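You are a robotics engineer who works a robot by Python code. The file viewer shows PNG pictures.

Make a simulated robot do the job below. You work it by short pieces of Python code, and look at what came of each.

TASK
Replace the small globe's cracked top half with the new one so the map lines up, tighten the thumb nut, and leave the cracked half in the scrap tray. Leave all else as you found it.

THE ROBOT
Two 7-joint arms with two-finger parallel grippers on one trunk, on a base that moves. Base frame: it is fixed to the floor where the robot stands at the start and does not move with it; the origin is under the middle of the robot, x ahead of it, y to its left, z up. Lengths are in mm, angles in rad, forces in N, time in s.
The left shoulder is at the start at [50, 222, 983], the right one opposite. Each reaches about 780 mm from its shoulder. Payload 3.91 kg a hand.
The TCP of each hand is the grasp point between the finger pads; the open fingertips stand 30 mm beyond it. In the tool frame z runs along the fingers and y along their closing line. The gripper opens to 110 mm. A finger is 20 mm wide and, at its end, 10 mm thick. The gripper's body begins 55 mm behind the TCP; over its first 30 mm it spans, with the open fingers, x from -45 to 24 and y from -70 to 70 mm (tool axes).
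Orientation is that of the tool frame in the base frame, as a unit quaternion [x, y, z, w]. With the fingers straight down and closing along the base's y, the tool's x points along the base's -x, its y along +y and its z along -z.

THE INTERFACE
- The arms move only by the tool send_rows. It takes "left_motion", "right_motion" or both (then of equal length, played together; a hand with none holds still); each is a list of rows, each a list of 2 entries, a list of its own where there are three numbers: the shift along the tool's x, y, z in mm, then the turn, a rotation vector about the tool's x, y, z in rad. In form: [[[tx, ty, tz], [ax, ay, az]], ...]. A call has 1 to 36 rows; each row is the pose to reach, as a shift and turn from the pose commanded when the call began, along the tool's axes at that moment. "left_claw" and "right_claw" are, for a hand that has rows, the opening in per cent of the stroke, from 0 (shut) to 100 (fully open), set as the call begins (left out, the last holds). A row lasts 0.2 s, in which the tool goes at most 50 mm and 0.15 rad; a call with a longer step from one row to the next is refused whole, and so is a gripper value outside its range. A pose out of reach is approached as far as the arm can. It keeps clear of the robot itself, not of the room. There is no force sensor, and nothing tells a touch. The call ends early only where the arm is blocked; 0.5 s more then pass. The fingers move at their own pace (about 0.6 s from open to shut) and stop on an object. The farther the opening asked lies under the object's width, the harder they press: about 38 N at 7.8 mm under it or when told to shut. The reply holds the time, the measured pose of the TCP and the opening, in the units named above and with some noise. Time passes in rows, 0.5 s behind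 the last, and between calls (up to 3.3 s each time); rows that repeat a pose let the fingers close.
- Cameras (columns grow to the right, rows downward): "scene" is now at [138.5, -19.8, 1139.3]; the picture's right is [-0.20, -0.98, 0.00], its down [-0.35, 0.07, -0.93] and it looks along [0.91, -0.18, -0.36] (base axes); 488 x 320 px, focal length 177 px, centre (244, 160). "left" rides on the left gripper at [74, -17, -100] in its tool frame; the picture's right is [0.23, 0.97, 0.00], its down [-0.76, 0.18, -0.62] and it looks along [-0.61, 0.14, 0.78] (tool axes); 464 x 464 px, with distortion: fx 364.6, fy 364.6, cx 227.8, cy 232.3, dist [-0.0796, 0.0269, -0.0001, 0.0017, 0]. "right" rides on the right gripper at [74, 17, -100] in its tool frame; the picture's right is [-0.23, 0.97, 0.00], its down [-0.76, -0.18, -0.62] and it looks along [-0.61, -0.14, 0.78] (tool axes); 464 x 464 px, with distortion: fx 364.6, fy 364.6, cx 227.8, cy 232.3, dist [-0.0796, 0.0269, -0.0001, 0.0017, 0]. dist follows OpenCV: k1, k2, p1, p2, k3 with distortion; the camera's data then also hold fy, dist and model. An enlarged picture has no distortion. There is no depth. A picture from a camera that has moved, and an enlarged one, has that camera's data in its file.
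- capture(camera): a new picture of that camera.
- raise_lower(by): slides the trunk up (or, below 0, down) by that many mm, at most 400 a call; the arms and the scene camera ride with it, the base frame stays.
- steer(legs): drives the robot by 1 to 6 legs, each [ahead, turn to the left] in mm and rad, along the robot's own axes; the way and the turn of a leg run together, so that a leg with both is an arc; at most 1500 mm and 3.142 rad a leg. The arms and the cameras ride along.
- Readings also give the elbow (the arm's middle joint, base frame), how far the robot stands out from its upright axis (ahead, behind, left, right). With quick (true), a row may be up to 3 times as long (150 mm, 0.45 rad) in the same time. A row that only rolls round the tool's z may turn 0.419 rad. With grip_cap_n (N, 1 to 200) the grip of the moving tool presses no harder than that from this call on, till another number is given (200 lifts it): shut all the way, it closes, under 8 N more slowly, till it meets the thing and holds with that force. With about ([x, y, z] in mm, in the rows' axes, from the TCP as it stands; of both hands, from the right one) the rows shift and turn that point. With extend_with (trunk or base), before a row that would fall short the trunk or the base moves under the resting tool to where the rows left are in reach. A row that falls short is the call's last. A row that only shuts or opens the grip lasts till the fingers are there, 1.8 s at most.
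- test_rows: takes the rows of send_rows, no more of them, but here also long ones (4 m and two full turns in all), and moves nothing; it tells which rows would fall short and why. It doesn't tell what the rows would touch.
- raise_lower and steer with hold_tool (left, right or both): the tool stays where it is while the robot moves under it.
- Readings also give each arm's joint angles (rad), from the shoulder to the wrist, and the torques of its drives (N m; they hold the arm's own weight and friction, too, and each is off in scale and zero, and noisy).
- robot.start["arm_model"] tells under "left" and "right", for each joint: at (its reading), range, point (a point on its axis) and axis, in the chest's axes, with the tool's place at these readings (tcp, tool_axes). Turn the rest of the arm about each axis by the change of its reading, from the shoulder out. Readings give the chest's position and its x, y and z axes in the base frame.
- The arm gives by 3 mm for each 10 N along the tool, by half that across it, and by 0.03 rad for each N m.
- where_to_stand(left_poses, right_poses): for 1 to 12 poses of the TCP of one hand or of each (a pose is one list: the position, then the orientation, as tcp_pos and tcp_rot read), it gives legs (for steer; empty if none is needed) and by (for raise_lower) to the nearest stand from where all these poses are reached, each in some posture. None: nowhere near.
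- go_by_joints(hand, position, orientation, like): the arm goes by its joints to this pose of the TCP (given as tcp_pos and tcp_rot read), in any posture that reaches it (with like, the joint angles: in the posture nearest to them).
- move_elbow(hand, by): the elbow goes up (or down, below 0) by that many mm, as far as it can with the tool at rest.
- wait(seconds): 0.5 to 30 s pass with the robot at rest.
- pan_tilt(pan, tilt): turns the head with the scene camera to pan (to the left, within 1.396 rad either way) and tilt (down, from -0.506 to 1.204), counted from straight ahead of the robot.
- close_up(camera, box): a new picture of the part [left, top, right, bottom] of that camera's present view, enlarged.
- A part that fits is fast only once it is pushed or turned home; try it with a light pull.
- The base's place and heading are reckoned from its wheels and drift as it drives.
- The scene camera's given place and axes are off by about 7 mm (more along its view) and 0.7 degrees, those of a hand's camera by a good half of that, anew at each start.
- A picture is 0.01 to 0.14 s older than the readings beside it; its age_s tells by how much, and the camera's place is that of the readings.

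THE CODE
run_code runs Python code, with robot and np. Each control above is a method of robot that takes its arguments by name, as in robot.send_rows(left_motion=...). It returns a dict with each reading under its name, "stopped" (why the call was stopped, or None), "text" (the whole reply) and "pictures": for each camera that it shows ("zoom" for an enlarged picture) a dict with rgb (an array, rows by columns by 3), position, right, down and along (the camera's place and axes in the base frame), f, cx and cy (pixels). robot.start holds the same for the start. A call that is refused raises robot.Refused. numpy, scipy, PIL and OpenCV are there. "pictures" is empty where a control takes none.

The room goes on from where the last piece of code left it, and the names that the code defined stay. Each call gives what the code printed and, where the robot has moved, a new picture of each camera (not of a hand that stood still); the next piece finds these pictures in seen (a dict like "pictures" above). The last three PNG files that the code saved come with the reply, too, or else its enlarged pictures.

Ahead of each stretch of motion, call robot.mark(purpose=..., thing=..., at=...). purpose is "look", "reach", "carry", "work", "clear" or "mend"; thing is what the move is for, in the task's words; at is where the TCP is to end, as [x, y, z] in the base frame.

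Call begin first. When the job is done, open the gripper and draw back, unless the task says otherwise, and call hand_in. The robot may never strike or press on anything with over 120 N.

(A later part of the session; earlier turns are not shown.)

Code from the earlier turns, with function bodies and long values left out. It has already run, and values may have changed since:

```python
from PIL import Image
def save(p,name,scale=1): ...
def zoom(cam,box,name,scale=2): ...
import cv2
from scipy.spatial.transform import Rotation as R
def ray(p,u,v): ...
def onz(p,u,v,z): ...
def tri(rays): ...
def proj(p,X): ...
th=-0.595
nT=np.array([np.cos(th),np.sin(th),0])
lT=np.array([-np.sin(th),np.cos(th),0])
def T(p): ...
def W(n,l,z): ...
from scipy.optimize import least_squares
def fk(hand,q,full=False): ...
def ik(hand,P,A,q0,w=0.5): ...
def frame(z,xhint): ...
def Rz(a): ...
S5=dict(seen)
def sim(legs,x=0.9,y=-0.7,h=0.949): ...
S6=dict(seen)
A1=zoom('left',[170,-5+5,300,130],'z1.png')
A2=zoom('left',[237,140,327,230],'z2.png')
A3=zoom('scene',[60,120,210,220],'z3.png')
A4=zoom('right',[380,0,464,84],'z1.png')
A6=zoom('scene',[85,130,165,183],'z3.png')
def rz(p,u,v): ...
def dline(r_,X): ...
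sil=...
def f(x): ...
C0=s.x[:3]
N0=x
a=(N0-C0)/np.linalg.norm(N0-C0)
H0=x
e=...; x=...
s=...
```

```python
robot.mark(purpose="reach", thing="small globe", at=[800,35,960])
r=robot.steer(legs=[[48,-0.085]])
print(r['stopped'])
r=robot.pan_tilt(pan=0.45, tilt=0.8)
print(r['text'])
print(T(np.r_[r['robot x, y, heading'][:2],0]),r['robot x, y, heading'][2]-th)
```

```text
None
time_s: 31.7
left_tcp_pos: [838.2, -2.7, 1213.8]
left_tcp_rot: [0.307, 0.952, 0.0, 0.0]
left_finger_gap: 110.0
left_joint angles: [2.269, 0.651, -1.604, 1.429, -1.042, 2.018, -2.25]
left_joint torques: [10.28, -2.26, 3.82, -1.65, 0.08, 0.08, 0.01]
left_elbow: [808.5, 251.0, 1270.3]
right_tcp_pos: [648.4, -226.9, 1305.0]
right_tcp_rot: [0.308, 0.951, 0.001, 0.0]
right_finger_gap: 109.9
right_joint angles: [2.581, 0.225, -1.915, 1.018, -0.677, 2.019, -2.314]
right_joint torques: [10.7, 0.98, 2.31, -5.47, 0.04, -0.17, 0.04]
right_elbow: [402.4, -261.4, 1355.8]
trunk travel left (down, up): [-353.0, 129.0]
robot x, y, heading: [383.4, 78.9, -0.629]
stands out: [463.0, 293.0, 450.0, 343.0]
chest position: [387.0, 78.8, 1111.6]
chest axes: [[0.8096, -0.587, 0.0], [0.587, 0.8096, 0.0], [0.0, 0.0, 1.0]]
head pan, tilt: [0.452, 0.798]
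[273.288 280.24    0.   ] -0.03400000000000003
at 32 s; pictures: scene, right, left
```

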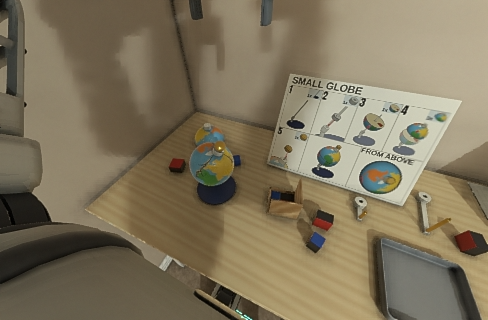

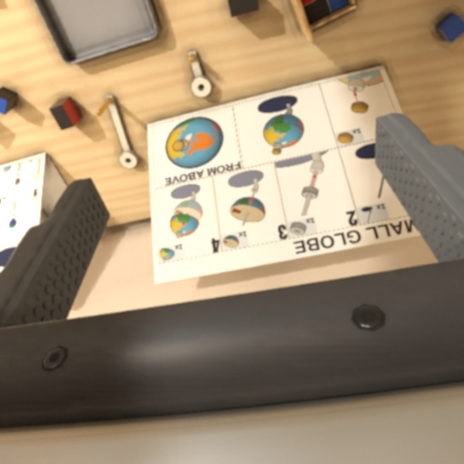

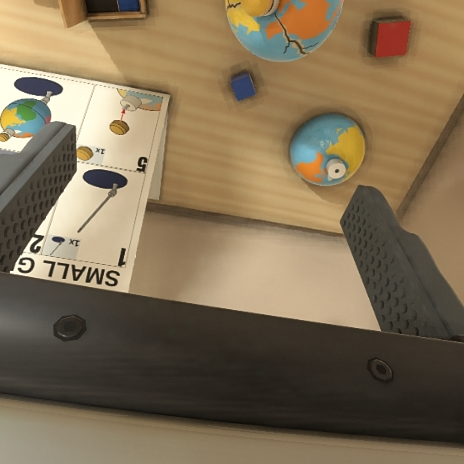

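```python
S7=dict(seen); cur=r
def pose(hand,r=None):
    r=r or cur
    return np.array(r[hand+'_tcp_pos'],float),R.from_quat(r[hand+'_tcp_rot']).as_matrix()
def zoom(cam,box,name=None,scale=2):
    rr=robot.close_up(camera=cam,box=[float(b) for b in box])
    p=dict(rr['pictures']['zoom']); p['cam']=cam
    if name: save(p,name,scale)
    p['state']=cur
    return p
print(robot.close_up(camera='left',box=[0,0,100,100]).keys())
B1=zoom('scene',[163,118,283,208],'z1.png')
B2=zoom('left',[282,105,372,195],'z2.png')
B3=zoom('left',[220,0,350,130],'z3.png')
B4=zoom('scene',[175,118,255,171]); B5=zoom('scene',[175,160,255,213])
```

```text
dict_keys(['stopped', 'text', '4.21 times; it has an f, cx and cy of its own', 'pictures'])
at 32 s; pictures: z1.png, z2.png, z3.png
```

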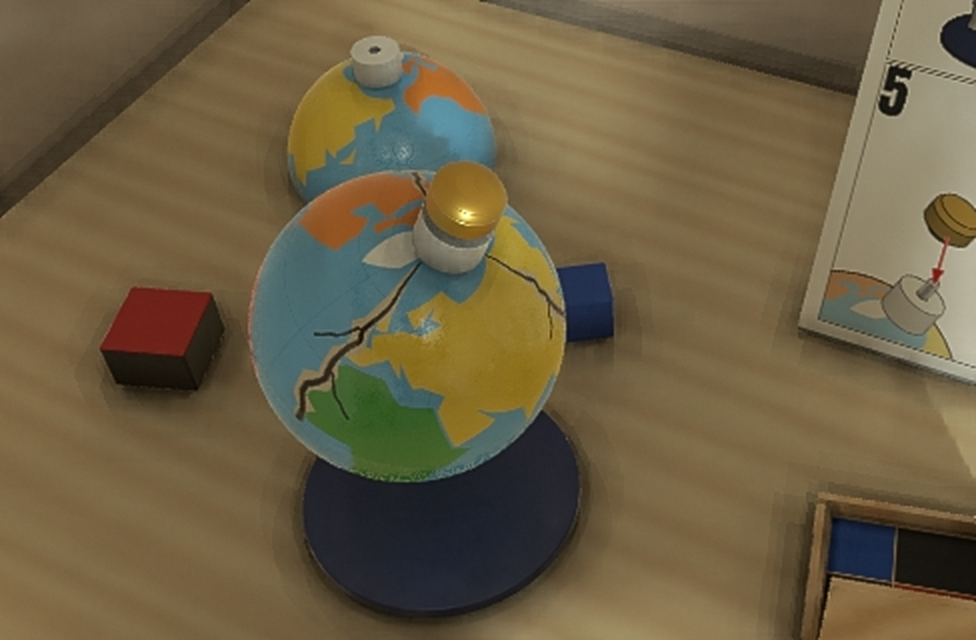

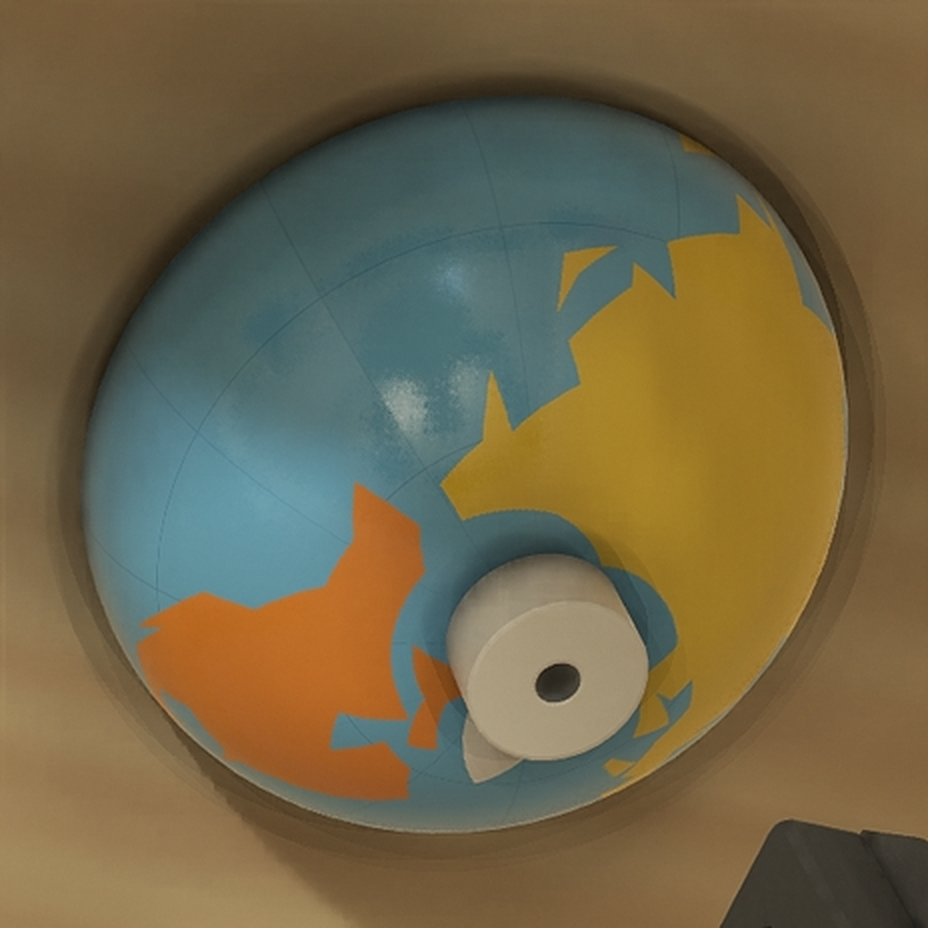

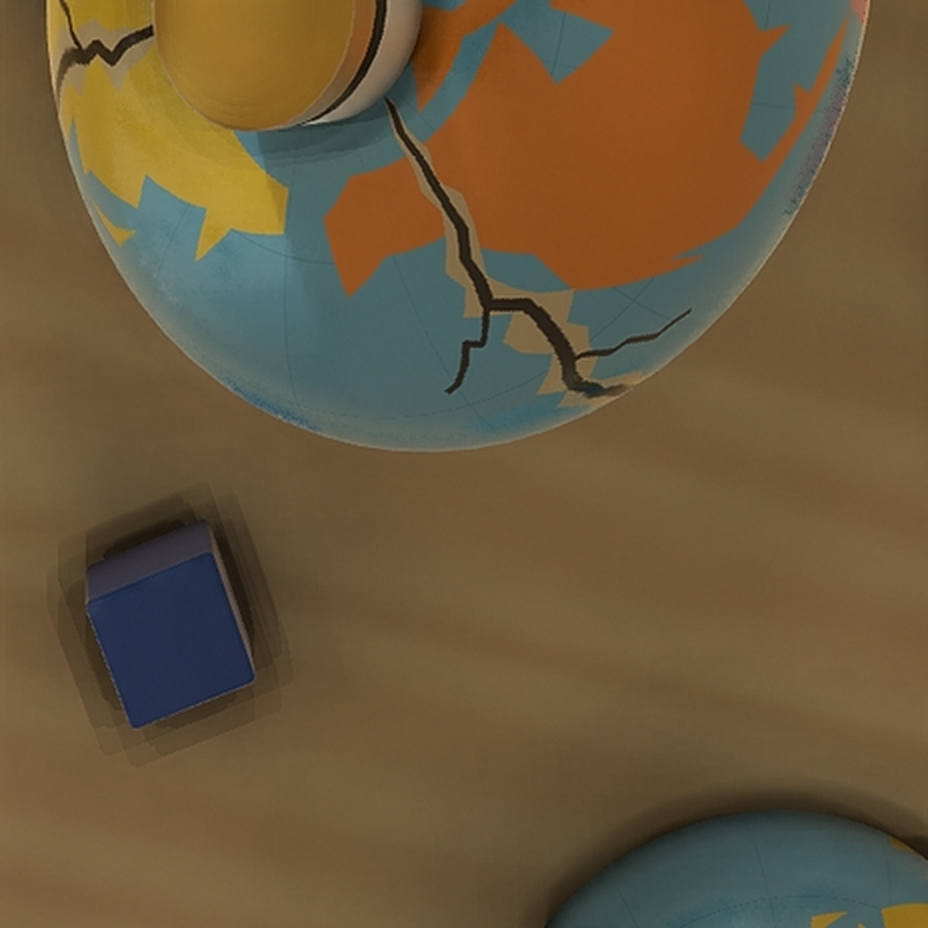

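```python
x,e=tri([rz(B2,557,682),rz(B1,375,50)]);print('new hub',T(x),e); H0=x
x,e=tri([rz(B3,256,20),rz(B1,468,194)]);print('nut top',T(x),e); N0=x
sil=[(B3,[(46,10),(80,190),(160,320),(280,415),(430,452),(600,410),(750,275),(840,110),(868,10)]),
     (B1,[(249,325),(565,320),(410,482),(290,217),(360,177),(530,228),(535,420),(300,440),(480,464)])]
def f(x): return [dline(rz(p,*uv),x[:3])-x[3]*(1.0 if p is B3 else 0.96) for p,pts in sil for uv in pts]
s=least_squares(f,np.r_[W(620,505,880),50]);print('sphere',T(s.x[:3]),s.x[3],np.round(s.fun,1)); C0=s.x[:3]
for zt in (772,780):
    P=np.array([T(onz(B1,u/2,v/2,zt)) for u,v in [(304,505),(340,580),(430,610),(530,573),(580,485),(555,422)]])[:,:2]
    A=np.c_[2*P,np.ones(len(P))];s=np.linalg.lstsq(A,(P**2).sum(1),rcond=None)[0]
    print(zt,s[:2].round(1),round(np.sqrt(s[2]+s[0]**2+s[1]**2),1))

from scipy.spatial.transform import Slerp
from scipy.interpolate import CubicSpline, PchipInterpolator
RT=np.c_[nT,lT,[0,0,1]]   # table->base
CMD={h:pose(h) for h in ('left','right')}
def path(hand,wps,n=None,vmax=40,wmax=0.13,ease=True,start=None):
    """wps: list of (P,A) in base frame; returns list of poses per row"""
    P0,A0=start or CMD[hand]
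    Ps=[P0]+[np.array(w[0],float) for w in wps]; As=[A0]+[w[1] for w in wps]
    seg=[max(np.linalg.norm(Ps[i+1]-Ps[i])/vmax,R.from_matrix(As[i].T@As[i+1]).magnitude()/wmax,1e-3) for i in range(len(wps))]
    t=np.r_[0,np.cumsum(seg)]
    pi=PchipInterpolator(t,np.array(Ps)) if len(wps)>1 else (lambda s: Ps[0]+np.outer(s/t[-1],Ps[1]-Ps[0]))
    sl=Slerp(t,R.from_matrix(np.array(As)))
    m=n or max(2,int(np.ceil(t[-1]))+(2 if ease else 0))
    while True:
        w=np.ones(m)
        if ease and m>=4: w[0]=0.5;w[-1]=0.35;w[-2]=0.75
        s=np.clip(np.cumsum(w)/w.sum()*t[-1],0,t[-1])
        out=list(zip(pi(s),sl(s).as_matrix()))
        pp=[(P0,A0)]+out
        ok=all(np.linalg.norm(pp[i+1][0]-pp[i][0])<49 and R.from_matrix(pp[i][1].T@pp[i+1][1]).magnitude()<0.148 for i in range(m))
        if ok or n: return out
        m+=1
def rows(hand,poses):
    P0,A0=CMD[hand]
    return [[(A0.T@(P-P0)).tolist(),R.from_matrix(A0.T@A).as_rotvec().tolist()] for P,A in poses]
def brief(r):
    for h in ('left','right'):
        P,A=pose(h,r);Pc,Ac=CMD[h]
        print(h,'T',T(P).round(1),'err(tool)',(Ac.T@(P-Pc)).round(1),R.from_matrix(Ac.T@A).as_rotvec().round(3),'gap',r[h+'_finger_gap'],'q',r[h+'_joint angles'],'elbow',T(r[h+'_elbow']).round())
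    print('t',r['time_s'],'stopped',r['stopped'],'chest',r['chest position'])
def go(L=None,Rr=None,lc=None,rc=None,test=False,quiet=False,**kw):
    global cur
    n=max(len(L or []),len(Rr or []))
    a={}
    if L: L=L+[L[-1]]*(n-len(L)); a['left_motion']=rows('left',L)
    if Rr: Rr=Rr+[Rr[-1]]*(n-len(Rr)); a['right_motion']=rows('right',Rr)
    if test:
        t=robot.test_rows(**a); print(n,'rows:',t['text']); return t
    if lc is not None: a['left_claw']=float(lc)
    if rc is not None: a['right_claw']=float(rc)
    r=robot.send_rows(**a,**kw); cur=r
    if L: CMD['left']=L[-1]
    if Rr: CMD['right']=Rr[-1]
    extra=[l for l in r['text'].split('\n') if not l.startswith(('time_s','left_','right_','trunk travel','robot x','stands out','chest','head pan'))]
    if extra: print('NOTE',extra)
    if not quiet or r['stopped']: brief(r)
    return r
ax=RT@np.array([0.0,-0.40,0.9165])
NUT=W(648,481,964)
AL=frame(-ax,RT@np.array([-1,0.6,0]))
def pressframe(el,az):
    d=np.array([np.cos(el)*np.cos(az),np.cos(el)*np.sin(az),-np.sin(el)])
    return RT@frame(d,[0,0,1])
AR=pressframe(np.radians(33),np.radians(42))
hz=RT@np.array([np.cos(np.radians(42)),np.sin(np.radians(42)),0])
PLATE=W(650,515,780)
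contact=PLATE-44*hz
PR=contact+10*AR[:,0]-30*AR[:,2]
print(T(PR))
Lp=path('left',[(NUT+90*ax,AL)])
go(L=Lp,test=True)
for sgn in (1,-1):
    Amid=RT@frame([0.25,0.25,-0.93],[sgn*0.7,-sgn*0.7,0])
    Rp=path('right',[(W(570,230,1050),Amid),(PR-40*hz+np.array([0,0,45]),AR)])
    go(Rr=Rp,test=True)
```

```text
new hub [841.439 661.309 848.646] [3.3865175910827987, 3.3865175910827743]
nut top [648.011 483.862 966.212] [3.6367954999133114, 3.6367954999132936]
sphere [645.609 515.123 895.004] 58.62348275143265 [ 1.5  2.   1.7  1.7  1.7  0.9 -1.5 -2.6 -2.8  2.1 -3.3  0.5  2.1 -0.2
 -3.2 -1.5  1.7 -0.9]
772 [657.7 527.3] 60.2
780 [653.  523.6] 59.1
[602.651 472.367 804.726]
7 rows: every row is in reach
33 rows: right hand would fall short: row 13, 14, 15, 16, 17, 18, 19, 20, 21, 22, 23, 24, 25, 26, 27 (row 13: joint 6, 7 at its end (1 is at the shoulder); short by 6.0 mm and 0.07 rad; another posture of the arm reaches the last pose; with extend_with the robot looks for a place from which the rows are in reach)
23 rows: every row is in reach
at 32 s; pictures: scene
```

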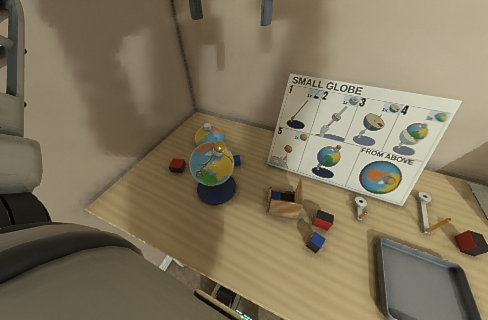

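```python
def chest(r=None):
    r=r or cur
    return np.array(r['chest position'],float),np.array(r['chest axes'],float).T
def ikw(hand,P,A,q0=None):
    c,Rc=chest(); q0=np.array(cur[hand+'_joint angles']) if q0 is None else np.array(q0)
    q,e=ik(hand,Rc.T@(P-c),Rc.T@A,q0)
    return q.round(2),round(e,1),T(Rc@fk(hand,q,True)[2][3]+c).round()
for hint in ([-1,0,0],[-1,0.6,0],[-1,1,0],[-1,1.5,0]):
    print(hint,ikw('left',NUT+20*ax,frame(-ax,RT@np.array(hint))))
AL=frame(-ax,RT@np.array([-1,1.2,0]))
Amid=RT@frame([0.25,0.25,-0.93],[-0.7,0.7,0])
Rp=path('right',[(W(570,230,1060),Amid),(PR-55*hz+np.array([0,0,75]),AR)])
Lp=path('left',[(NUT+85*ax,AL)],n=len(Rp))
t=go(L=Lp,Rr=Rp,test=True)
if 'every row' in t['text']:
    robot.mark(purpose="reach", thing="thumb nut and the globe's stand", at=(NUT+20*ax).tolist())
    go(L=Lp,Rr=Rp,lc=42,rc=22)
```

```text
[-1, 0, 0] (array([ 1.99,  0.68, -1.89,  2.06, -1.4 ,  1.78, -1.81]), np.float64(0.0), array([ 563.,  669., 1205.]))
[-1, 0.6, 0] (array([ 1.97,  0.69, -1.86,  2.06, -1.41,  1.8 , -2.31]), np.float64(0.0), array([ 564.,  670., 1200.]))
[-1, 1, 0] (array([ 1.96,  0.69, -1.85,  2.06, -1.41,  1.81, -2.54]), np.float64(0.0), array([ 565.,  670., 1198.]))
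[-1, 1.5, 0] (array([ 1.95,  0.69, -1.84,  2.06, -1.42,  1.82, -2.74]), np.float64(0.0), array([ 565.,  671., 1196.]))
22 rows: every row is in reach
NOTE ["left joints allow a turn about the tool's z of: [0.349, -5.934]", "right joints allow a turn about the tool's z of: [1.047, -5.236]"]
left T [ 647.4  447.4 1043.1] err(tool) [ 1.1  0.1 -0.9] [-0.001 -0.001  0.005] gap 46.0 q [2.182, 0.572, -1.925, 1.976, -1.211, 1.784, -2.681] elbow [ 554.  642. 1259.]
right T [561.6 436.2 878.9] err(tool) [-0.5 -0.6  0.7] [-0.003  0.002 -0.003] gap 24.3 q [1.534, -0.188, -2.049, 2.093, -2.88, 1.374, 1.901] elbow [ 609.  124. 1096.]
t 36.6 stopped None chest [385.7, 80.5, 1116.7]
at 37 s; pictures: scene, right, left
```

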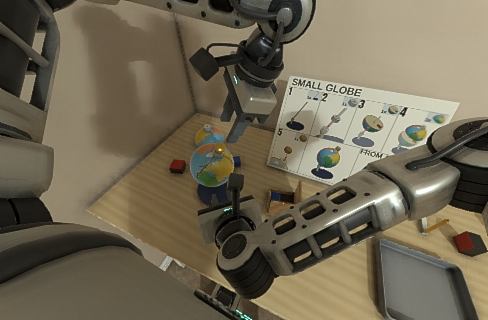

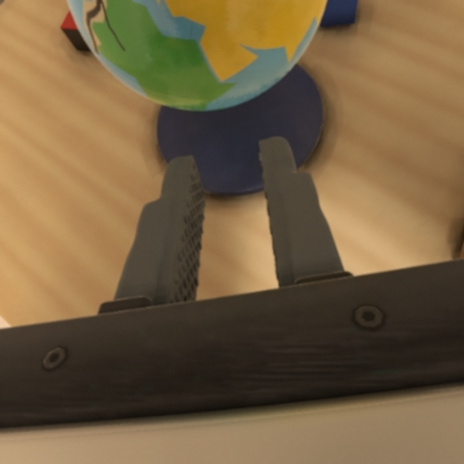

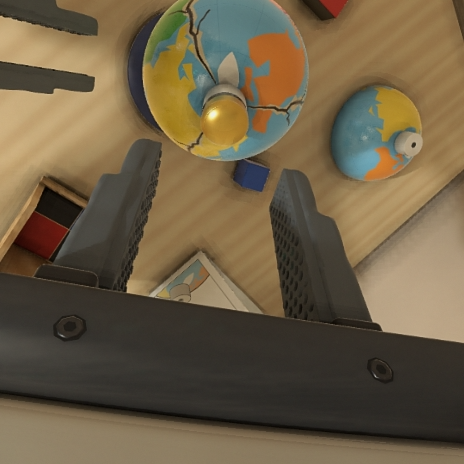

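```python
S8=dict(seen); st8=cur
C1=zoom('left',[120,0,320,200],'z1.png')
C2=zoom('right',[140,20,340,220],'z2.png')
C3=zoom('left',[185,70,265,150],'z3.png')
C4=zoom('left',[325,80,430,185]);C5=zoom('left',[20,0,120,100]);C6=zoom('left',[110,125,190,205]);C7=zoom('left',[250,155,330,235])
C8=zoom('right',[150,0,330,120]); C9=zoom('right',[155,120,305,230])
```

```text
at 37 s; pictures: z1.png, z2.png, z3.png
```

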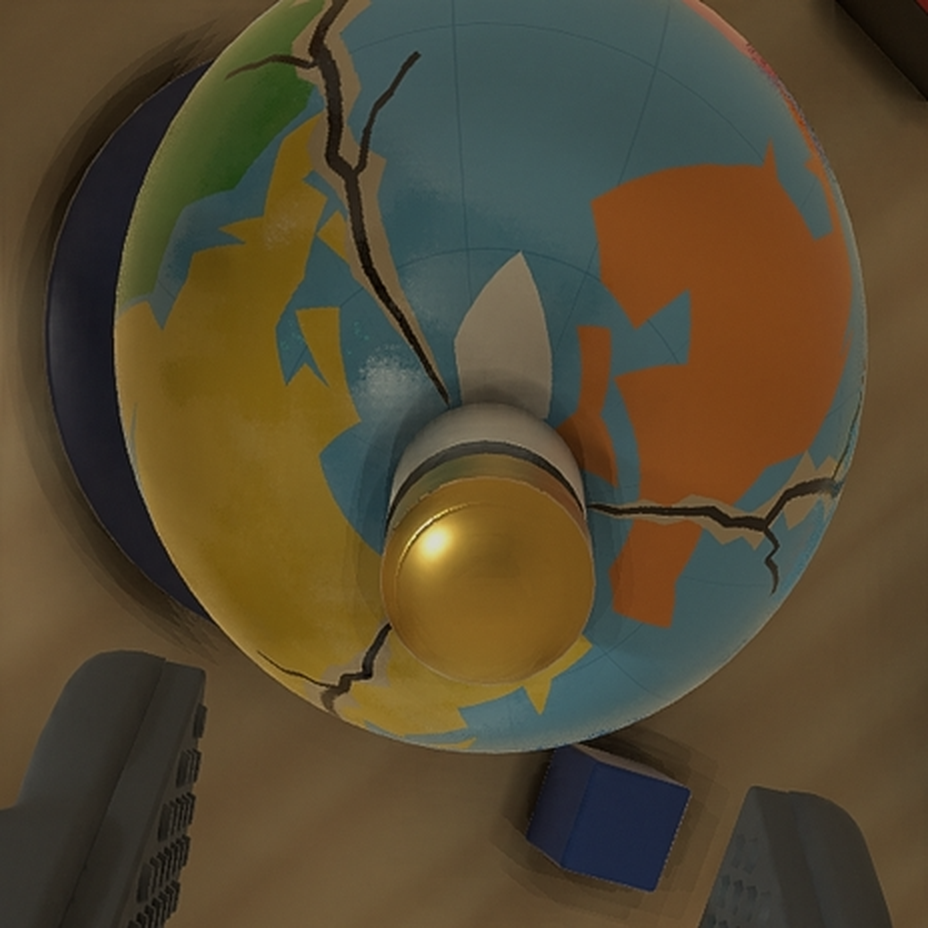

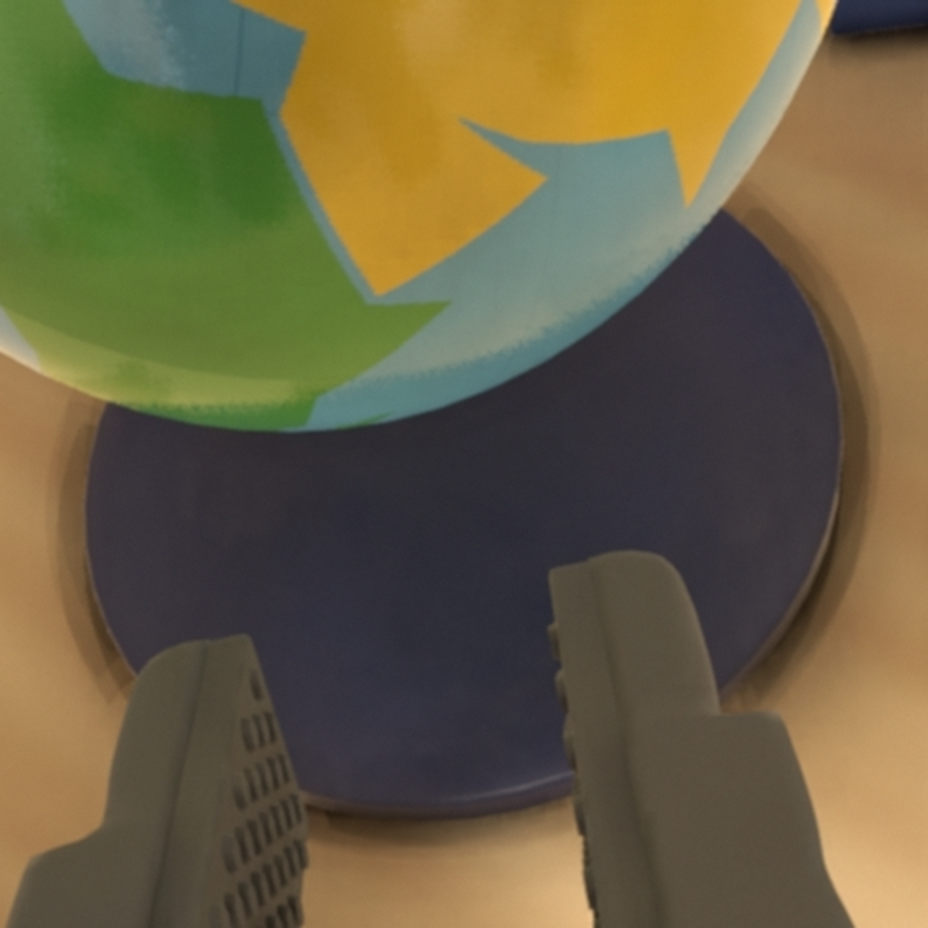

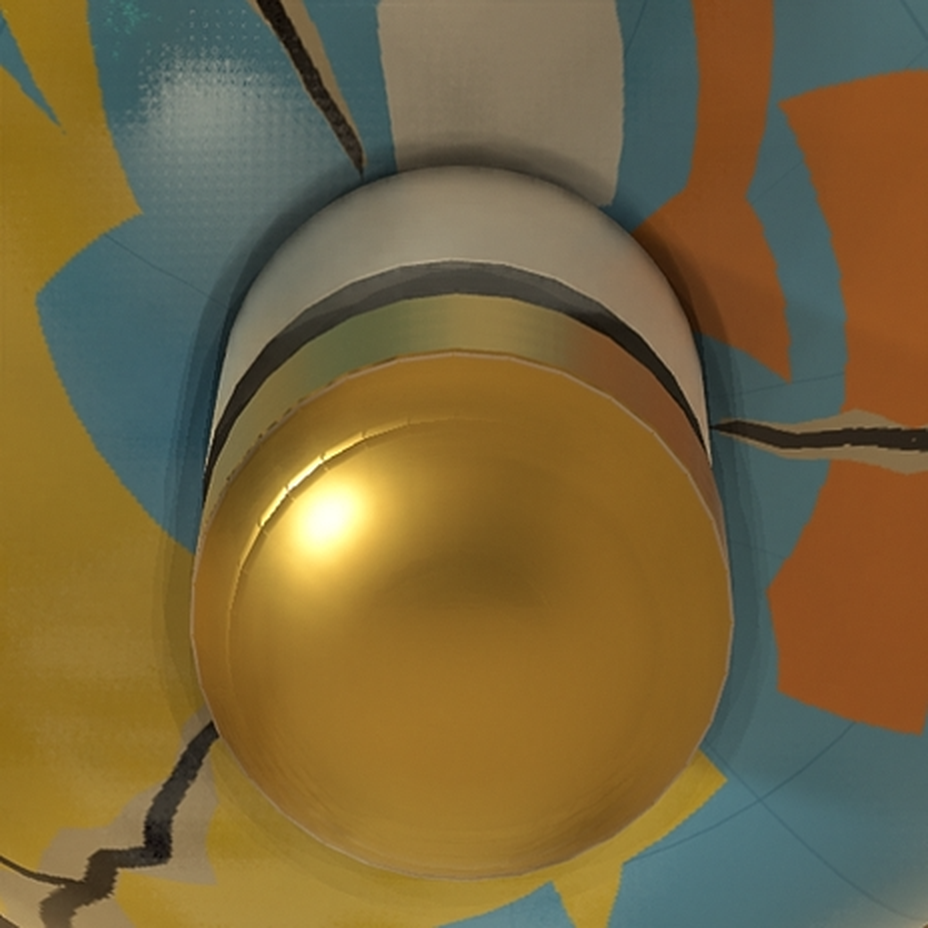

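```python
for p in (C1,C3,C4,C5,C6,C7,S8['left']): print(p['position'],p['right'],p['down'],p['along'],p['f'],p['cx'],p['cy'])
def mosaic(ps,name,scale=1):
    ims=[np.array(Image.fromarray(p['rgb']).resize((int(p['rgb'].shape[1]*scale),int(p['rgb'].shape[0]*scale)),Image.LANCZOS)) for p in ps]
    Image.fromarray(np.hstack(ims)).save(name)
save(C4,'z1.png',2); save(C8,'z2.png',2); save(C5,'z3.png',2)
```

```text
[ 734.2   42.2 1151.9] [0.894 0.303 0.329] [ 0.162 -0.906  0.392] [ 0.417 -0.297 -0.859] 811.5 251.0 535.9
[ 734.2   42.2 1151.9] [0.894 0.303 0.329] [ 0.162 -0.906  0.392] [ 0.417 -0.297 -0.859] 2052.2 249.0 928.9
[ 734.2   42.2 1151.9] [0.894 0.303 0.329] [ 0.162 -0.906  0.392] [ 0.417 -0.297 -0.859] 1527.9 -409.7 661.1
[ 734.2   42.2 1151.9] [0.894 0.303 0.329] [ 0.162 -0.906  0.392] [ 0.417 -0.297 -0.859] 1544.8 928.5 1034.6
[ 734.2   42.2 1151.9] [0.894 0.303 0.329] [ 0.162 -0.906  0.392] [ 0.417 -0.297 -0.859] 2065.1 678.5 618.0
[ 734.2   42.2 1151.9] [0.894 0.303 0.329] [ 0.162 -0.906  0.392] [ 0.417 -0.297 -0.859] 2093.9 -127.8 448.0
[ 734.2   42.2 1151.9] [0.894 0.303 0.329] [ 0.162 -0.906  0.392] [ 0.417 -0.297 -0.859] 364.6 227.8 232.3
at 37 s; pictures: z1.png, z2.png, z3.png
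```

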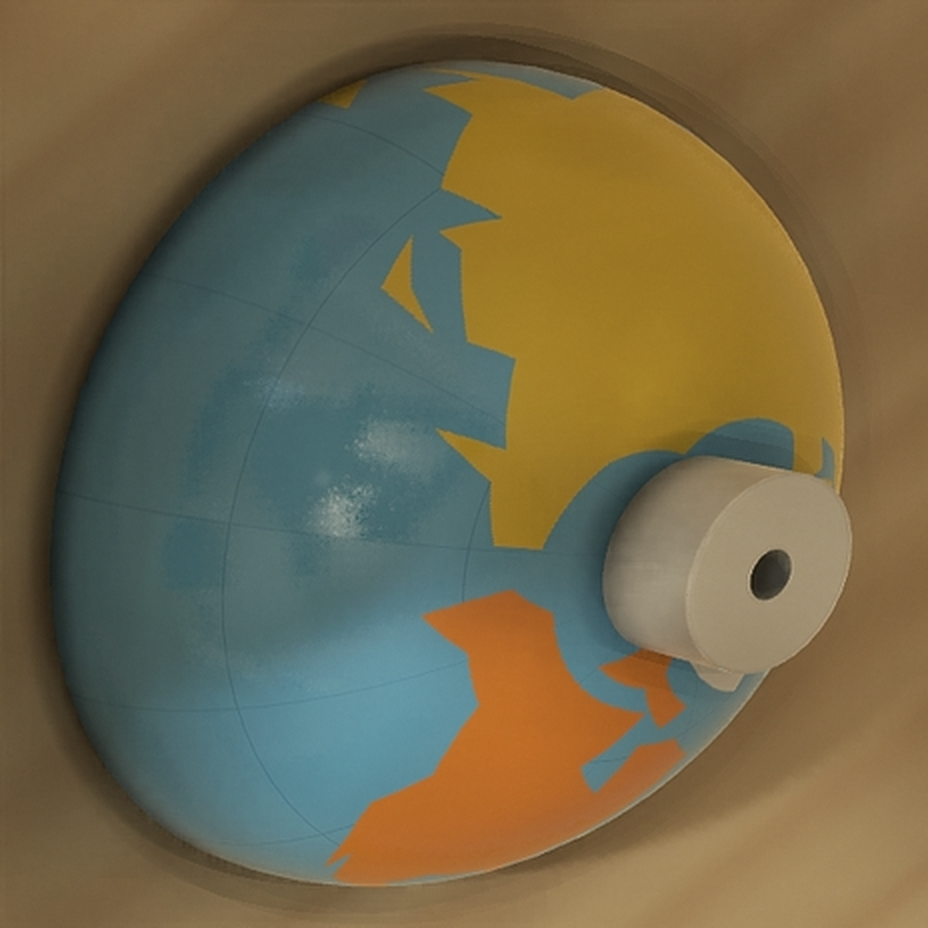

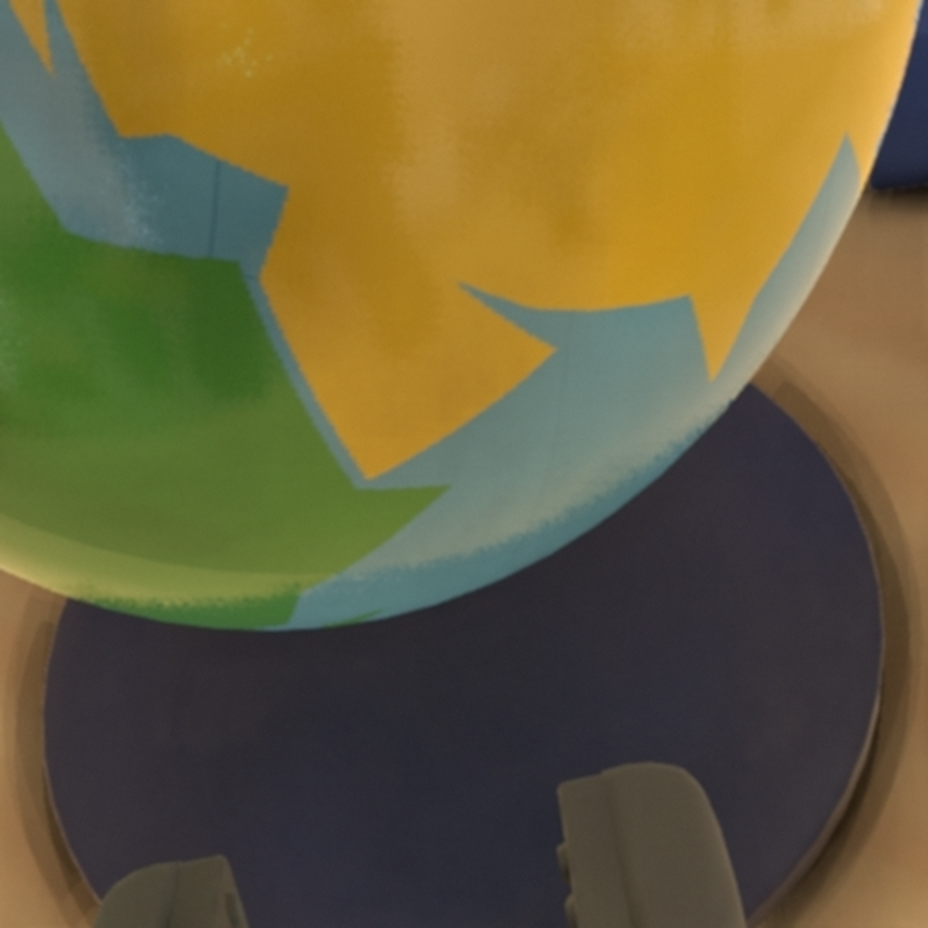

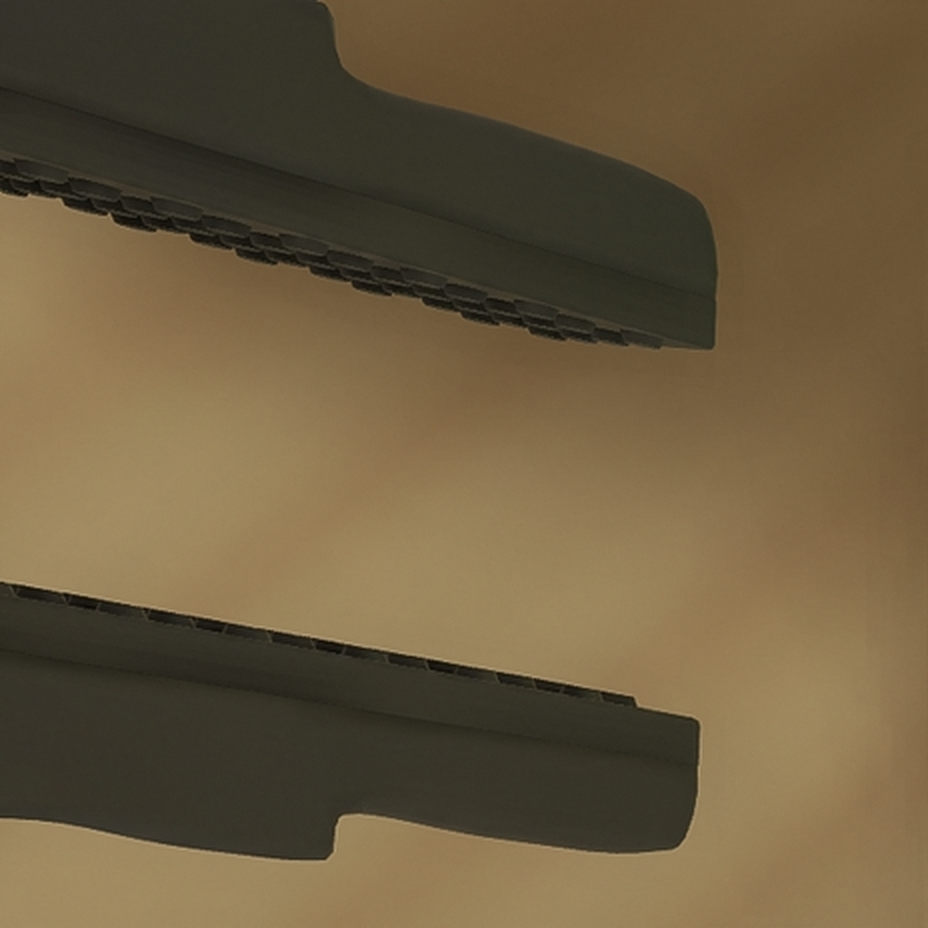

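```python
save(C6,'z1.png',2); save(C7,'z2.png',2); save(B4,'z3.png',2)
```

```text
at 37 s; pictures: z1.png, z2.png, z3.png
```

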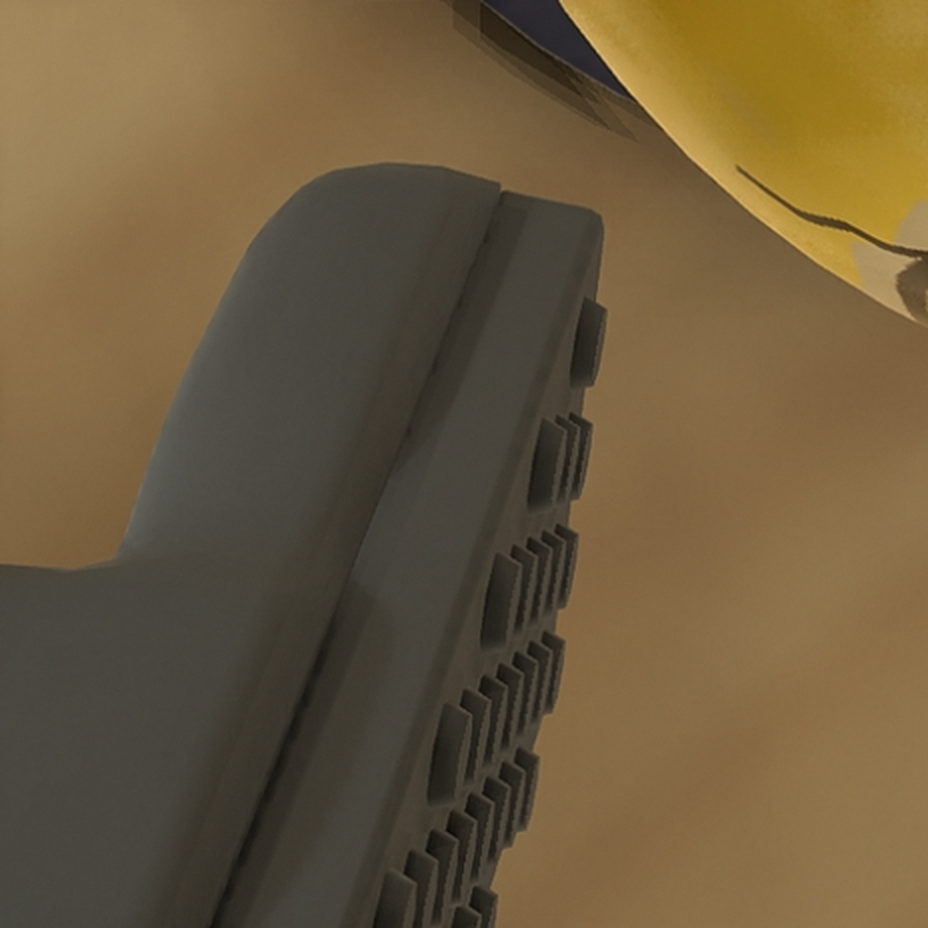

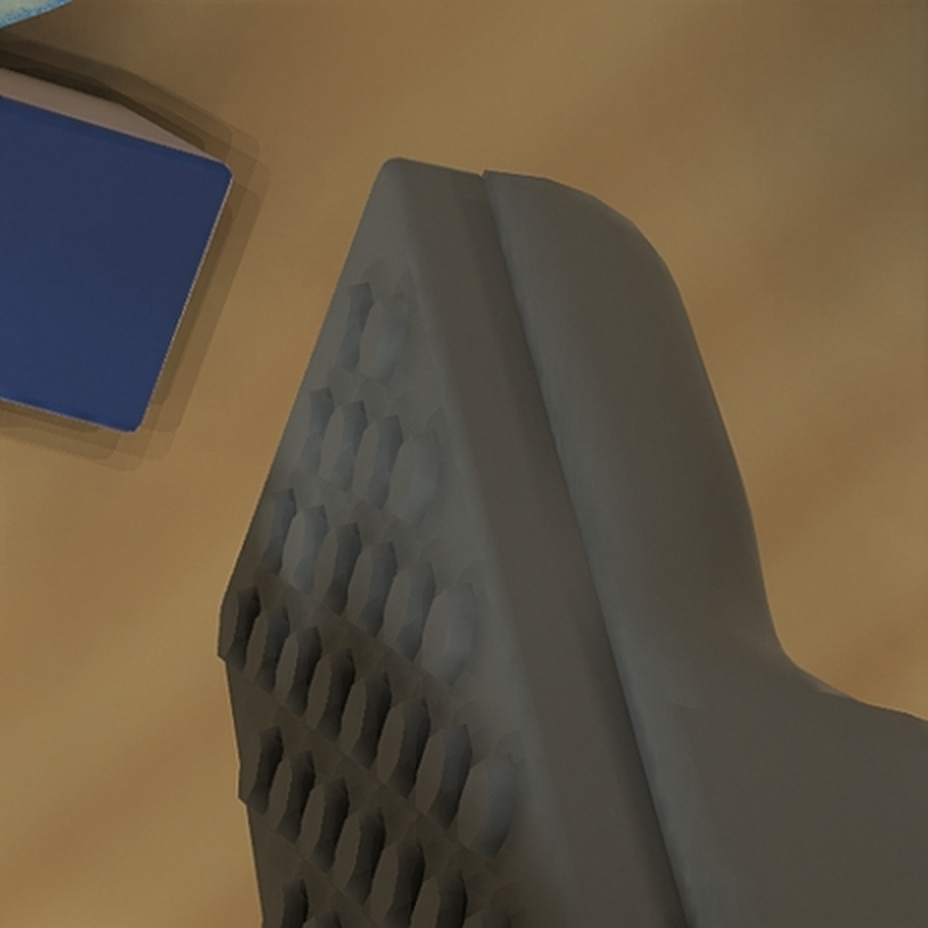

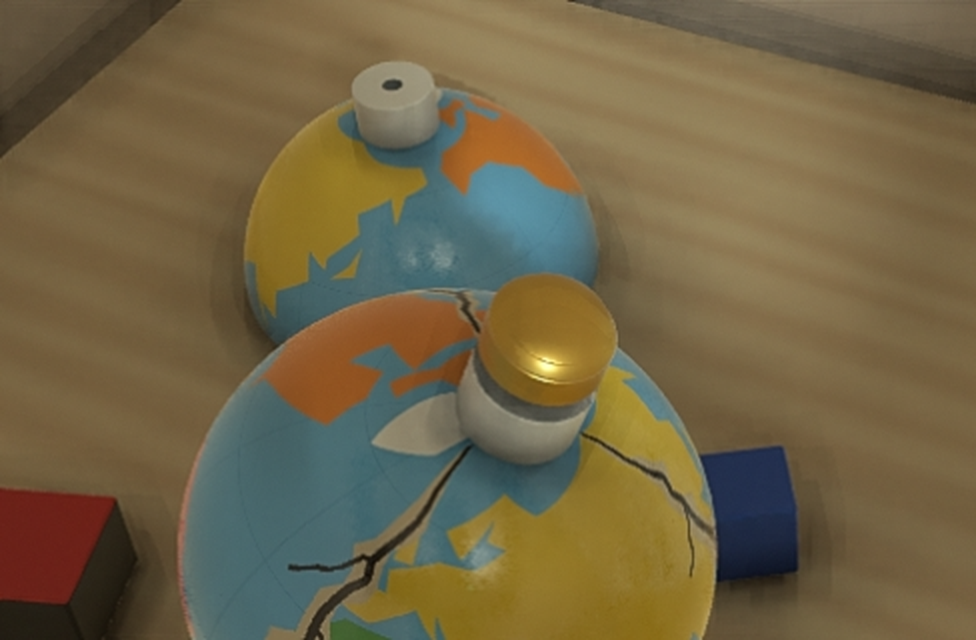

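```python
class Prob:
    def __init__(s): s.v={}; s.pr={}; s.res=[]
    def var(s,k,x0,sig=None):
        if k not in s.v:
            s.v[k]=np.atleast_1d(np.array(x0,float))
            if sig is not None: s.pr[k]=(s.v[k].copy(),np.broadcast_to(np.array(sig,float),s.v[k].shape))
    def solve(s,show=True,nfev=40):
        keys=list(s.v); idx={};n=0
        for k in keys: idx[k]=slice(n,n+len(s.v[k]));n+=len(s.v[k])
        x=np.concatenate([s.v[k] for k in keys])
        class Tr(dict):
            def __getitem__(t,k): t.used.add(k); return dict.__getitem__(t,k)
        deps=[]
        for nm,f in s.res:
            t=Tr(s.v);t.used=set();f(t);deps.append(t.used)
        def V(x): return {k:x[idx[k]] for k in keys}
        def F(x):
            v=V(x); return np.concatenate([np.atleast_1d(f(v)) for nm,f in s.res]+[(v[k]-m)/sg for k,(m,sg) in s.pr.items()])
        def J(x):
            v=V(x.copy());blocks=[]
            for (nm,f),dp in zip(s.res,deps):
                r0=np.atleast_1d(f(v));B=np.zeros((len(r0),n))
                for k in dp:
                    for j in range(len(v[k])):
                        v[k][j]+=1e-5;B[:,idx[k].start+j]=(np.atleast_1d(f(v))-r0)/1e-5;v[k][j]-=1e-5
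                blocks.append(B)
            for k,(m,sg) in s.pr.items():
                B=np.zeros((len(m),n));B[:,idx[k]]=np.diag(1/sg);blocks.append(B)
            return np.vstack(blocks)
        o=least_squares(F,x,J,loss='soft_l1',f_scale=2.0,x_scale='jac',max_nfev=nfev)
        s.v={k:o.x[idx[k]].copy() for k in keys}
        cov=np.linalg.pinv(o.jac.T@o.jac); s.sd={k:np.sqrt(np.diag(cov)[idx[k]]) for k in keys}
        if show:
            print('cost',round(o.cost,1),'nres',len(o.fun),'nvar',n)
            for nm,f in s.res:
                e=np.atleast_1d(f(s.v))
                if np.abs(e).max()>3: print('  big',nm,e.round(1))
    def show(s,*ks):
        for k in ks: print(k,s.v[k].round(4 if np.abs(s.v[k]).max()<2 else 2),'+-',s.sd[k].round(4))
def rv(v): return cv2.Rodrigues(np.array(v,float))[0]
PB=Prob()
for c,(sp,sr) in dict(left=(3,0.005),right=(3,0.005),scene=(6,0.009)).items(): PB.var('m_'+c,np.zeros(6),[sp]*3+[sr]*3)
def skey(p): return 'n_%s_%.1f'%(p['cam'],p['state']['time_s'])
def camv(v,p):
    Rc=np.c_[p['right'],p['down'],p['along']]; m=v['m_'+p['cam']]; k=skey(p)
    o=np.array(p['position'])+Rc@m[:3]; Rc=Rc@rv(m[3:])
    if k in v: nz=v[k]; o=o+nz[:3]; Rc=rv(nz[3:])@Rc
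    return o,Rc
def nuis(p): PB.var(skey(p),np.zeros(6),[0.3]*3+[0.0008]*3)
def nxy(p,uv,sc=2):
    uv=np.atleast_2d(np.array(uv,float))
    if sc==2: uv=uv/2-0.25
    if p.get('dist') is not None:
        K=np.array([[p['f'],0,p['cx']],[0,p['f'],p['cy']],[0,0,1.]])
        return cv2.undistortPoints(uv[:,None,:],K,np.array(p['dist'],float))[:,0]
    return (uv-[p['cx'],p['cy']])/p['f']
def obs_pt(nm,p,uv,Xf,sig=1.0,sc=2):
    nuis(p); xy=nxy(p,uv,sc)[0]
    def f(v):
        o,Rc=camv(v,p); X=Rc.T@(Xf(v)-o); return (X[:2]/X[2]-xy)*p['f']/sig
    PB.res.append((nm,f))
def rays_(v,p,xy):
    o,Rc=camv(v,p); d=np.c_[xy,np.ones(len(xy))]@Rc.T; return o,d/np.linalg.norm(d,axis=1)[:,None]
def obs_sil(nm,p,uvs,Cf,Rf,sig=1.0):
    nuis(p); xy=nxy(p,uvs)
    def f(v):
        o,d=rays_(v,p,xy); c=Cf(v)-o
        return (np.linalg.norm(np.cross(c,d),axis=1)-Rf(v))/np.linalg.norm(c)*p['f']/sig
    PB.res.append((nm,f))
def obs_circ(nm,p,uvs,Cf,Nf,Rf,sig=1.0):
    nuis(p); xy=nxy(p,uvs)
    def f(v):
        o,d=rays_(v,p,xy); c=Cf(v); n_=Nf(v); t=((c-o)@n_)/(d@n_); X=o+d*t[:,None]-c
        rr=np.linalg.norm(X,axis=1); u=X/rr[:,None]; tg=np.cross(n_,u); m=np.cross(d,tg); m/=np.linalg.norm(m,axis=1)[:,None]
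        return (rr-Rf(v))*np.abs((m*u).sum(1))/t*p['f']/sig
    PB.res.append((nm,f))
def axframe(a2):
    z=RT@np.array([a2[0],a2[1],np.sqrt(max(1e-6,1-a2[0]**2-a2[1]**2))]); return frame(z,nT)
def ll(lat,lon): lat,lon=np.radians([lat,lon]); return np.array([np.cos(lat)*np.cos(lon),np.cos(lat)*np.sin(lon),np.sin(lat)])
PB.var('C',[648,515,888],20);PB.var('ax',[0,-0.4],0.1);PB.var('Rg',[56],10);PB.var('spin',[160.],200)
PB.var('Cn',[845,662,773],20);PB.var('spinn',[0.],200)
def Gc(v): return RT@v['C']
def Gax(v): return axframe(v['ax'])[:,2]
def old(nm): return lambda v: Gc(v)+v['Rg'][0]*axframe(v['ax'])@ll(v['f_'+nm][0],v['f_'+nm][1]+v['spin'][0])
def new(nm): return lambda v: RT@(v['Cn']+v['Rg'][0]*ll(v['f_'+nm][0],v['f_'+nm][1]+v['spinn'][0]))
feat={'green':((60,-43),[(C1,521,252),(B4,372,441)],[]),
 'kam':((51,157),[(C1,540,713),(B3,196,261)],[(C4,438,429),(B2,491,373),(B4,397,223)]),
 'alaska':((54,-165),[(C1,671,628),(B3,349,297)],[(C4,423,617),(B2,356,483),(B4,466,193)]),
 'alaska2':((66,-168),[(C1,612,610),(B3,324,218)],[(C4,512,591),(B2,417,524)]),
 'hud1':((52,-80),[(C1,690,291),(B3,613,32)],[(B2,332,749),(C4,594,793)]),
 'hud2':((59,-94),[(C1,690,364),(B3,558,82)],[(B2,337,713),(C4,583,768)]),
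 'hud3':((70,-90),[(C1,616,379),(B3,500,23)],[(B2,408,718),(C4,644,715)]),
 'newf':((48,-55),[(C1,592,203),(B4,327,424)],[]),
 'ck1':((35,-30),[(C1,418,53),(B4,288,567)],[]),
 'ck2':((35,85),[(C6,737,166),(B4,691,577)],[]),
 'ck3':((35,-160),[(C1,773,593),(B3,448,392)],[]),
 'arabia':((13,44),[(C8,369,480),(B1,455,447)],[]),
 'levant':((36,36),[(C8,289,187),(C1,162,330)],[]),
 'italy':((38,16),[(C8,51,73),(C1,217,229)],[]),
 'greece':((38,23),[(C8,120,138),(C1,192,253)],[]),
 'india':((8,77),[(C8,711,381),(B1,529,418)],[]),
 'japan':((43,145),[],[(C4,433,333),(B2,558,312)]),
 'yellow':((39,120),[],[(C4,501,217),(B2,675,298)]),
 'china':((21,110),[],[(C4,424,90),(B2,738,194)])}
for nm,(l0,oo,nn) in feat.items():
    PB.var('f_'+nm,l0,[20,20] if nm!='green' else [20,0.01])
    for p,u,v_ in oo: obs_pt(nm+'_o_'+skey(p),p,(u,v_),old(nm))
    for p,u,v_ in nn: obs_pt(nm+'_n_'+skey(p),p,(u,v_),new(nm))
Rg=lambda v:v['Rg'][0]
obs_sil('silC1',C1,[(114,340),(868,350),(490,753),(200,80),(780,88),(800,575),(680,695),(200,603),(330,716)],Gc,Rg)
obs_sil('silC8',C8,[(0,571),(290,630),(560,545),(750,383),(870,180),(921,5)],Gc,Rg)
obs_sil('silB3',B3,[(46,10),(280,415),(430,452),(750,275),(868,10)],Gc,Rg,1.5)
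obs_sil('silB1',B1,[(249,325),(565,320),(410,482),(360,177),(300,440)],Gc,Rg)
PB.var('hh',[70],10);PB.var('rh',[12.7],2);PB.var('hn',[75,82],10);PB.var('rn',[12.5],2)
hubn=lambda v:RT@(v['Cn']+[0,0,v['hh'][0]])
for p,uv in [(C4,(771,574)),(B2,(557,682)),(B4,(392,85))]: obs_pt('hubn',p,uv,hubn)
up=lambda v:np.array([0,0,1.])
obs_circ('hubn rim',C4,[(852,535),(685,612),(795,472),(745,674)],hubn,up,lambda v:v['rh'][0])
obs_circ('hubn rim',B2,[(466,695),(648,672),(575,601),(545,760)],hubn,up,lambda v:v['rh'][0])
obs_circ('nut top',C3,[(191,620),(734,615),(462,351),(462,881),(275,432),(654,432),(270,810),(665,800)],lambda v:Gc(v)+v['hn'][1]*Gax(v),Gax,lambda v:v['rn'][0],2)
obs_circ('nut top',B4,[(478,340),(617,335),(548,274),(548,383)],lambda v:Gc(v)+v['hn'][1]*Gax(v),Gax,lambda v:v['rn'][0],1.5)
obs_circ('nut bot',C3,[(460,293),(330,325),(590,326),(240,422)],lambda v:Gc(v)+v['hn'][0]*Gax(v),Gax,lambda v:v['rn'][0],2)
obs_circ('hub top',C3,[(460,260),(330,295),(590,296),(235,395)],lambda v:Gc(v)+v['hh'][0]*Gax(v),Gax,lambda v:v['rh'][0],2)
obs_circ('hub base',C3,[(462,165),(330,205),(600,206),(245,295)],lambda v:Gc(v)+np.sqrt(v['Rg'][0]**2-v['rh'][0]**2)*Gax(v),Gax,lambda v:v['rh'][0],2)
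PB.var('plate',[650,515,780],10);PB.var('rp',[58],5)
pl=lambda v:RT@v['plate']
obs_circ('plate',C2,[(86,520),(100,420),(120,645),(440,803),(560,777),(730,675),(840,440),(790,275),(730,215)],pl,up,lambda v:v['rp'][0],2)
obs_circ('plate',C1,[(48,330),(80,190),(180,75),(90,490),(180,603)],pl,up,lambda v:v['rp'][0],2)
obs_circ('plate',B1,[(304,505),(430,607),(580,485),(555,422)],pl,up,lambda v:v['rp'][0],2)
PB.var('tip',[7,0.7,30],[3,0.7,0.5])
def tip(hand,st,sg):
    P,A=pose(hand,st);g=st[hand+'_finger_gap']
    return lambda v:P+A@np.array([v['tip'][0],sg*(g/2+v['tip'][1]),v['tip'][2]])
obs_pt('tipL-',C6,(601,212),tip('left',st8,-1),3);obs_pt('tipL+',C7,(388,160),tip('left',st8,1),3)
obs_pt('tipR-',C2,(247,635),tip('right',st8,-1),1.5);obs_pt('tipR+',C2,(551,570),tip('right',st8,1),1.5)
obs_pt('tipRL',C5,(698,720),tip('right',st8,1),2.5);obs_pt('tipRL',C5,(716,340),tip('right',st8,-1),3)
import time;t0=time.time();PB.solve(nfev=60);print(time.time()-t0)
PB.show('m_left','m_right','m_scene','C','ax','Rg','spin','Cn','spinn','hh','rh','hn','rn','plate','rp','tip')
for nm in feat: print(nm,PB.v['f_'+nm].round(1),end='; ')
```

```text
cost 41.1 nres 300 nvar 103
  big nut top [ 4.4 -0.2  0.4  0.5]
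9.027606964111328
m_left [ 5.3   1.39  4.09  0.   -0.01 -0.  ] +- [0.447 0.654 1.115 0.002 0.002 0.002]
m_right [-0.5   4.96  5.14 -0.   -0.   -0.01] +- [0.636 0.862 1.319 0.004 0.004 0.004]
m_scene [  5.88   0.73 -16.98  -0.02   0.     0.01] +- [1.485 1.371 2.423 0.003 0.003 0.004]
C [651.42 518.95 874.05] +- [0.356 0.36  0.804]
ax [ 0.007 -0.395] +- [0.003 0.002]
Rg [60.49] +- [0.244]
spin [180.11] +- [0.485]
Cn [852.43 667.3  755.97] +- [1.331 0.75  1.532]
spinn [50.18] +- [0.564]
hh [74.46] +- [0.391]
rh [13.32] +- [0.115]
hn [79.16 87.87] +- [0.747 0.618]
rn [13.24] +- [0.099]
plate [650.8  518.36 766.63] +- [0.979 1.078 2.291]
rp [61.45] +- [0.693]
tip [ 8.97  1.09 30.2 ] +- [0.469 0.167 0.478]
green [ 60. -43.]; kam [ 51.2 157. ]; alaska [  55.1 -163.8]; alaska2 [  65.9 -167.9]; hud1 [ 53.3 -82.4]; hud2 [ 58.8 -93.5]; hud3 [ 67.8 -82.5]; newf [ 51.9 -56. ]; ck1 [ 33.4 -24.6]; ck2 [35.8 95.6]; ck3 [  34.4 -151.9]; arabia [12.5 43.8]; levant [35.4 35.6]; italy [38.5 15.9]; greece [36.3 22. ]; india [ 8.2 76.5]; japan [ 43.8 142. ]; yellow [ 38.3 119.2]; china [ 10.7 107.7];
at 37 s; pictures: none, as the robot has not moved
```

```python
v=PB.v
C=Gc(v);ax=Gax(v);PLATE=RT@v['plate']
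az=np.radians(42);hz=RT@np.array([np.cos(az),np.sin(az),0])
AR=pressframe(np.radians(33),az)
PR=PLATE-44*hz+9.5*AR[:,0]-30*AR[:,2]
AL=frame(-ax,RT@np.array([-1,1.5,0]))
Rp=path('right',[(PR-12*hz+[0,0,22],AR),(PR+[0,0,5],AR)],vmax=22)+[(PR+[0,0,2],AR),(PR+[0,0,-0.5],AR),(PR+[0,0,-2.0],AR)]
Lp=path('left',[(C+135*ax,AL),(C+109*ax,AL)],n=len(Rp))
t=go(L=Lp,Rr=Rp,test=True)
if 'every row' in t['text']:
    robot.mark(purpose="reach", thing="thumb nut and the globe's stand", at=(C+108*ax).tolist())
    go(L=Lp,Rr=Rp)
    print(cur['right_joint torques'],st8['right_joint torques'])
    print(pose('right')[0]-CMD['right'][0])
    st9=cur
    D1=zoom('left',[130,90,330,290],'z1.png')
    D2=zoom('right',[60,0,400,340],'z2.png')
    D3=zoom('scene',[165,125,265,225],'z3.png')
```

```text
10 rows: right hand would fall short: row 5, 6, 7, 8, 9, 10 (row 5: joint 2, 5 at its end (1 is at the shoulder); short by 19.0 mm and 0.0 rad; another posture of the arm reaches the last pose; with extend_with the robot looks for a place from which the rows are in reach)
at 37 s; pictures: scene
```

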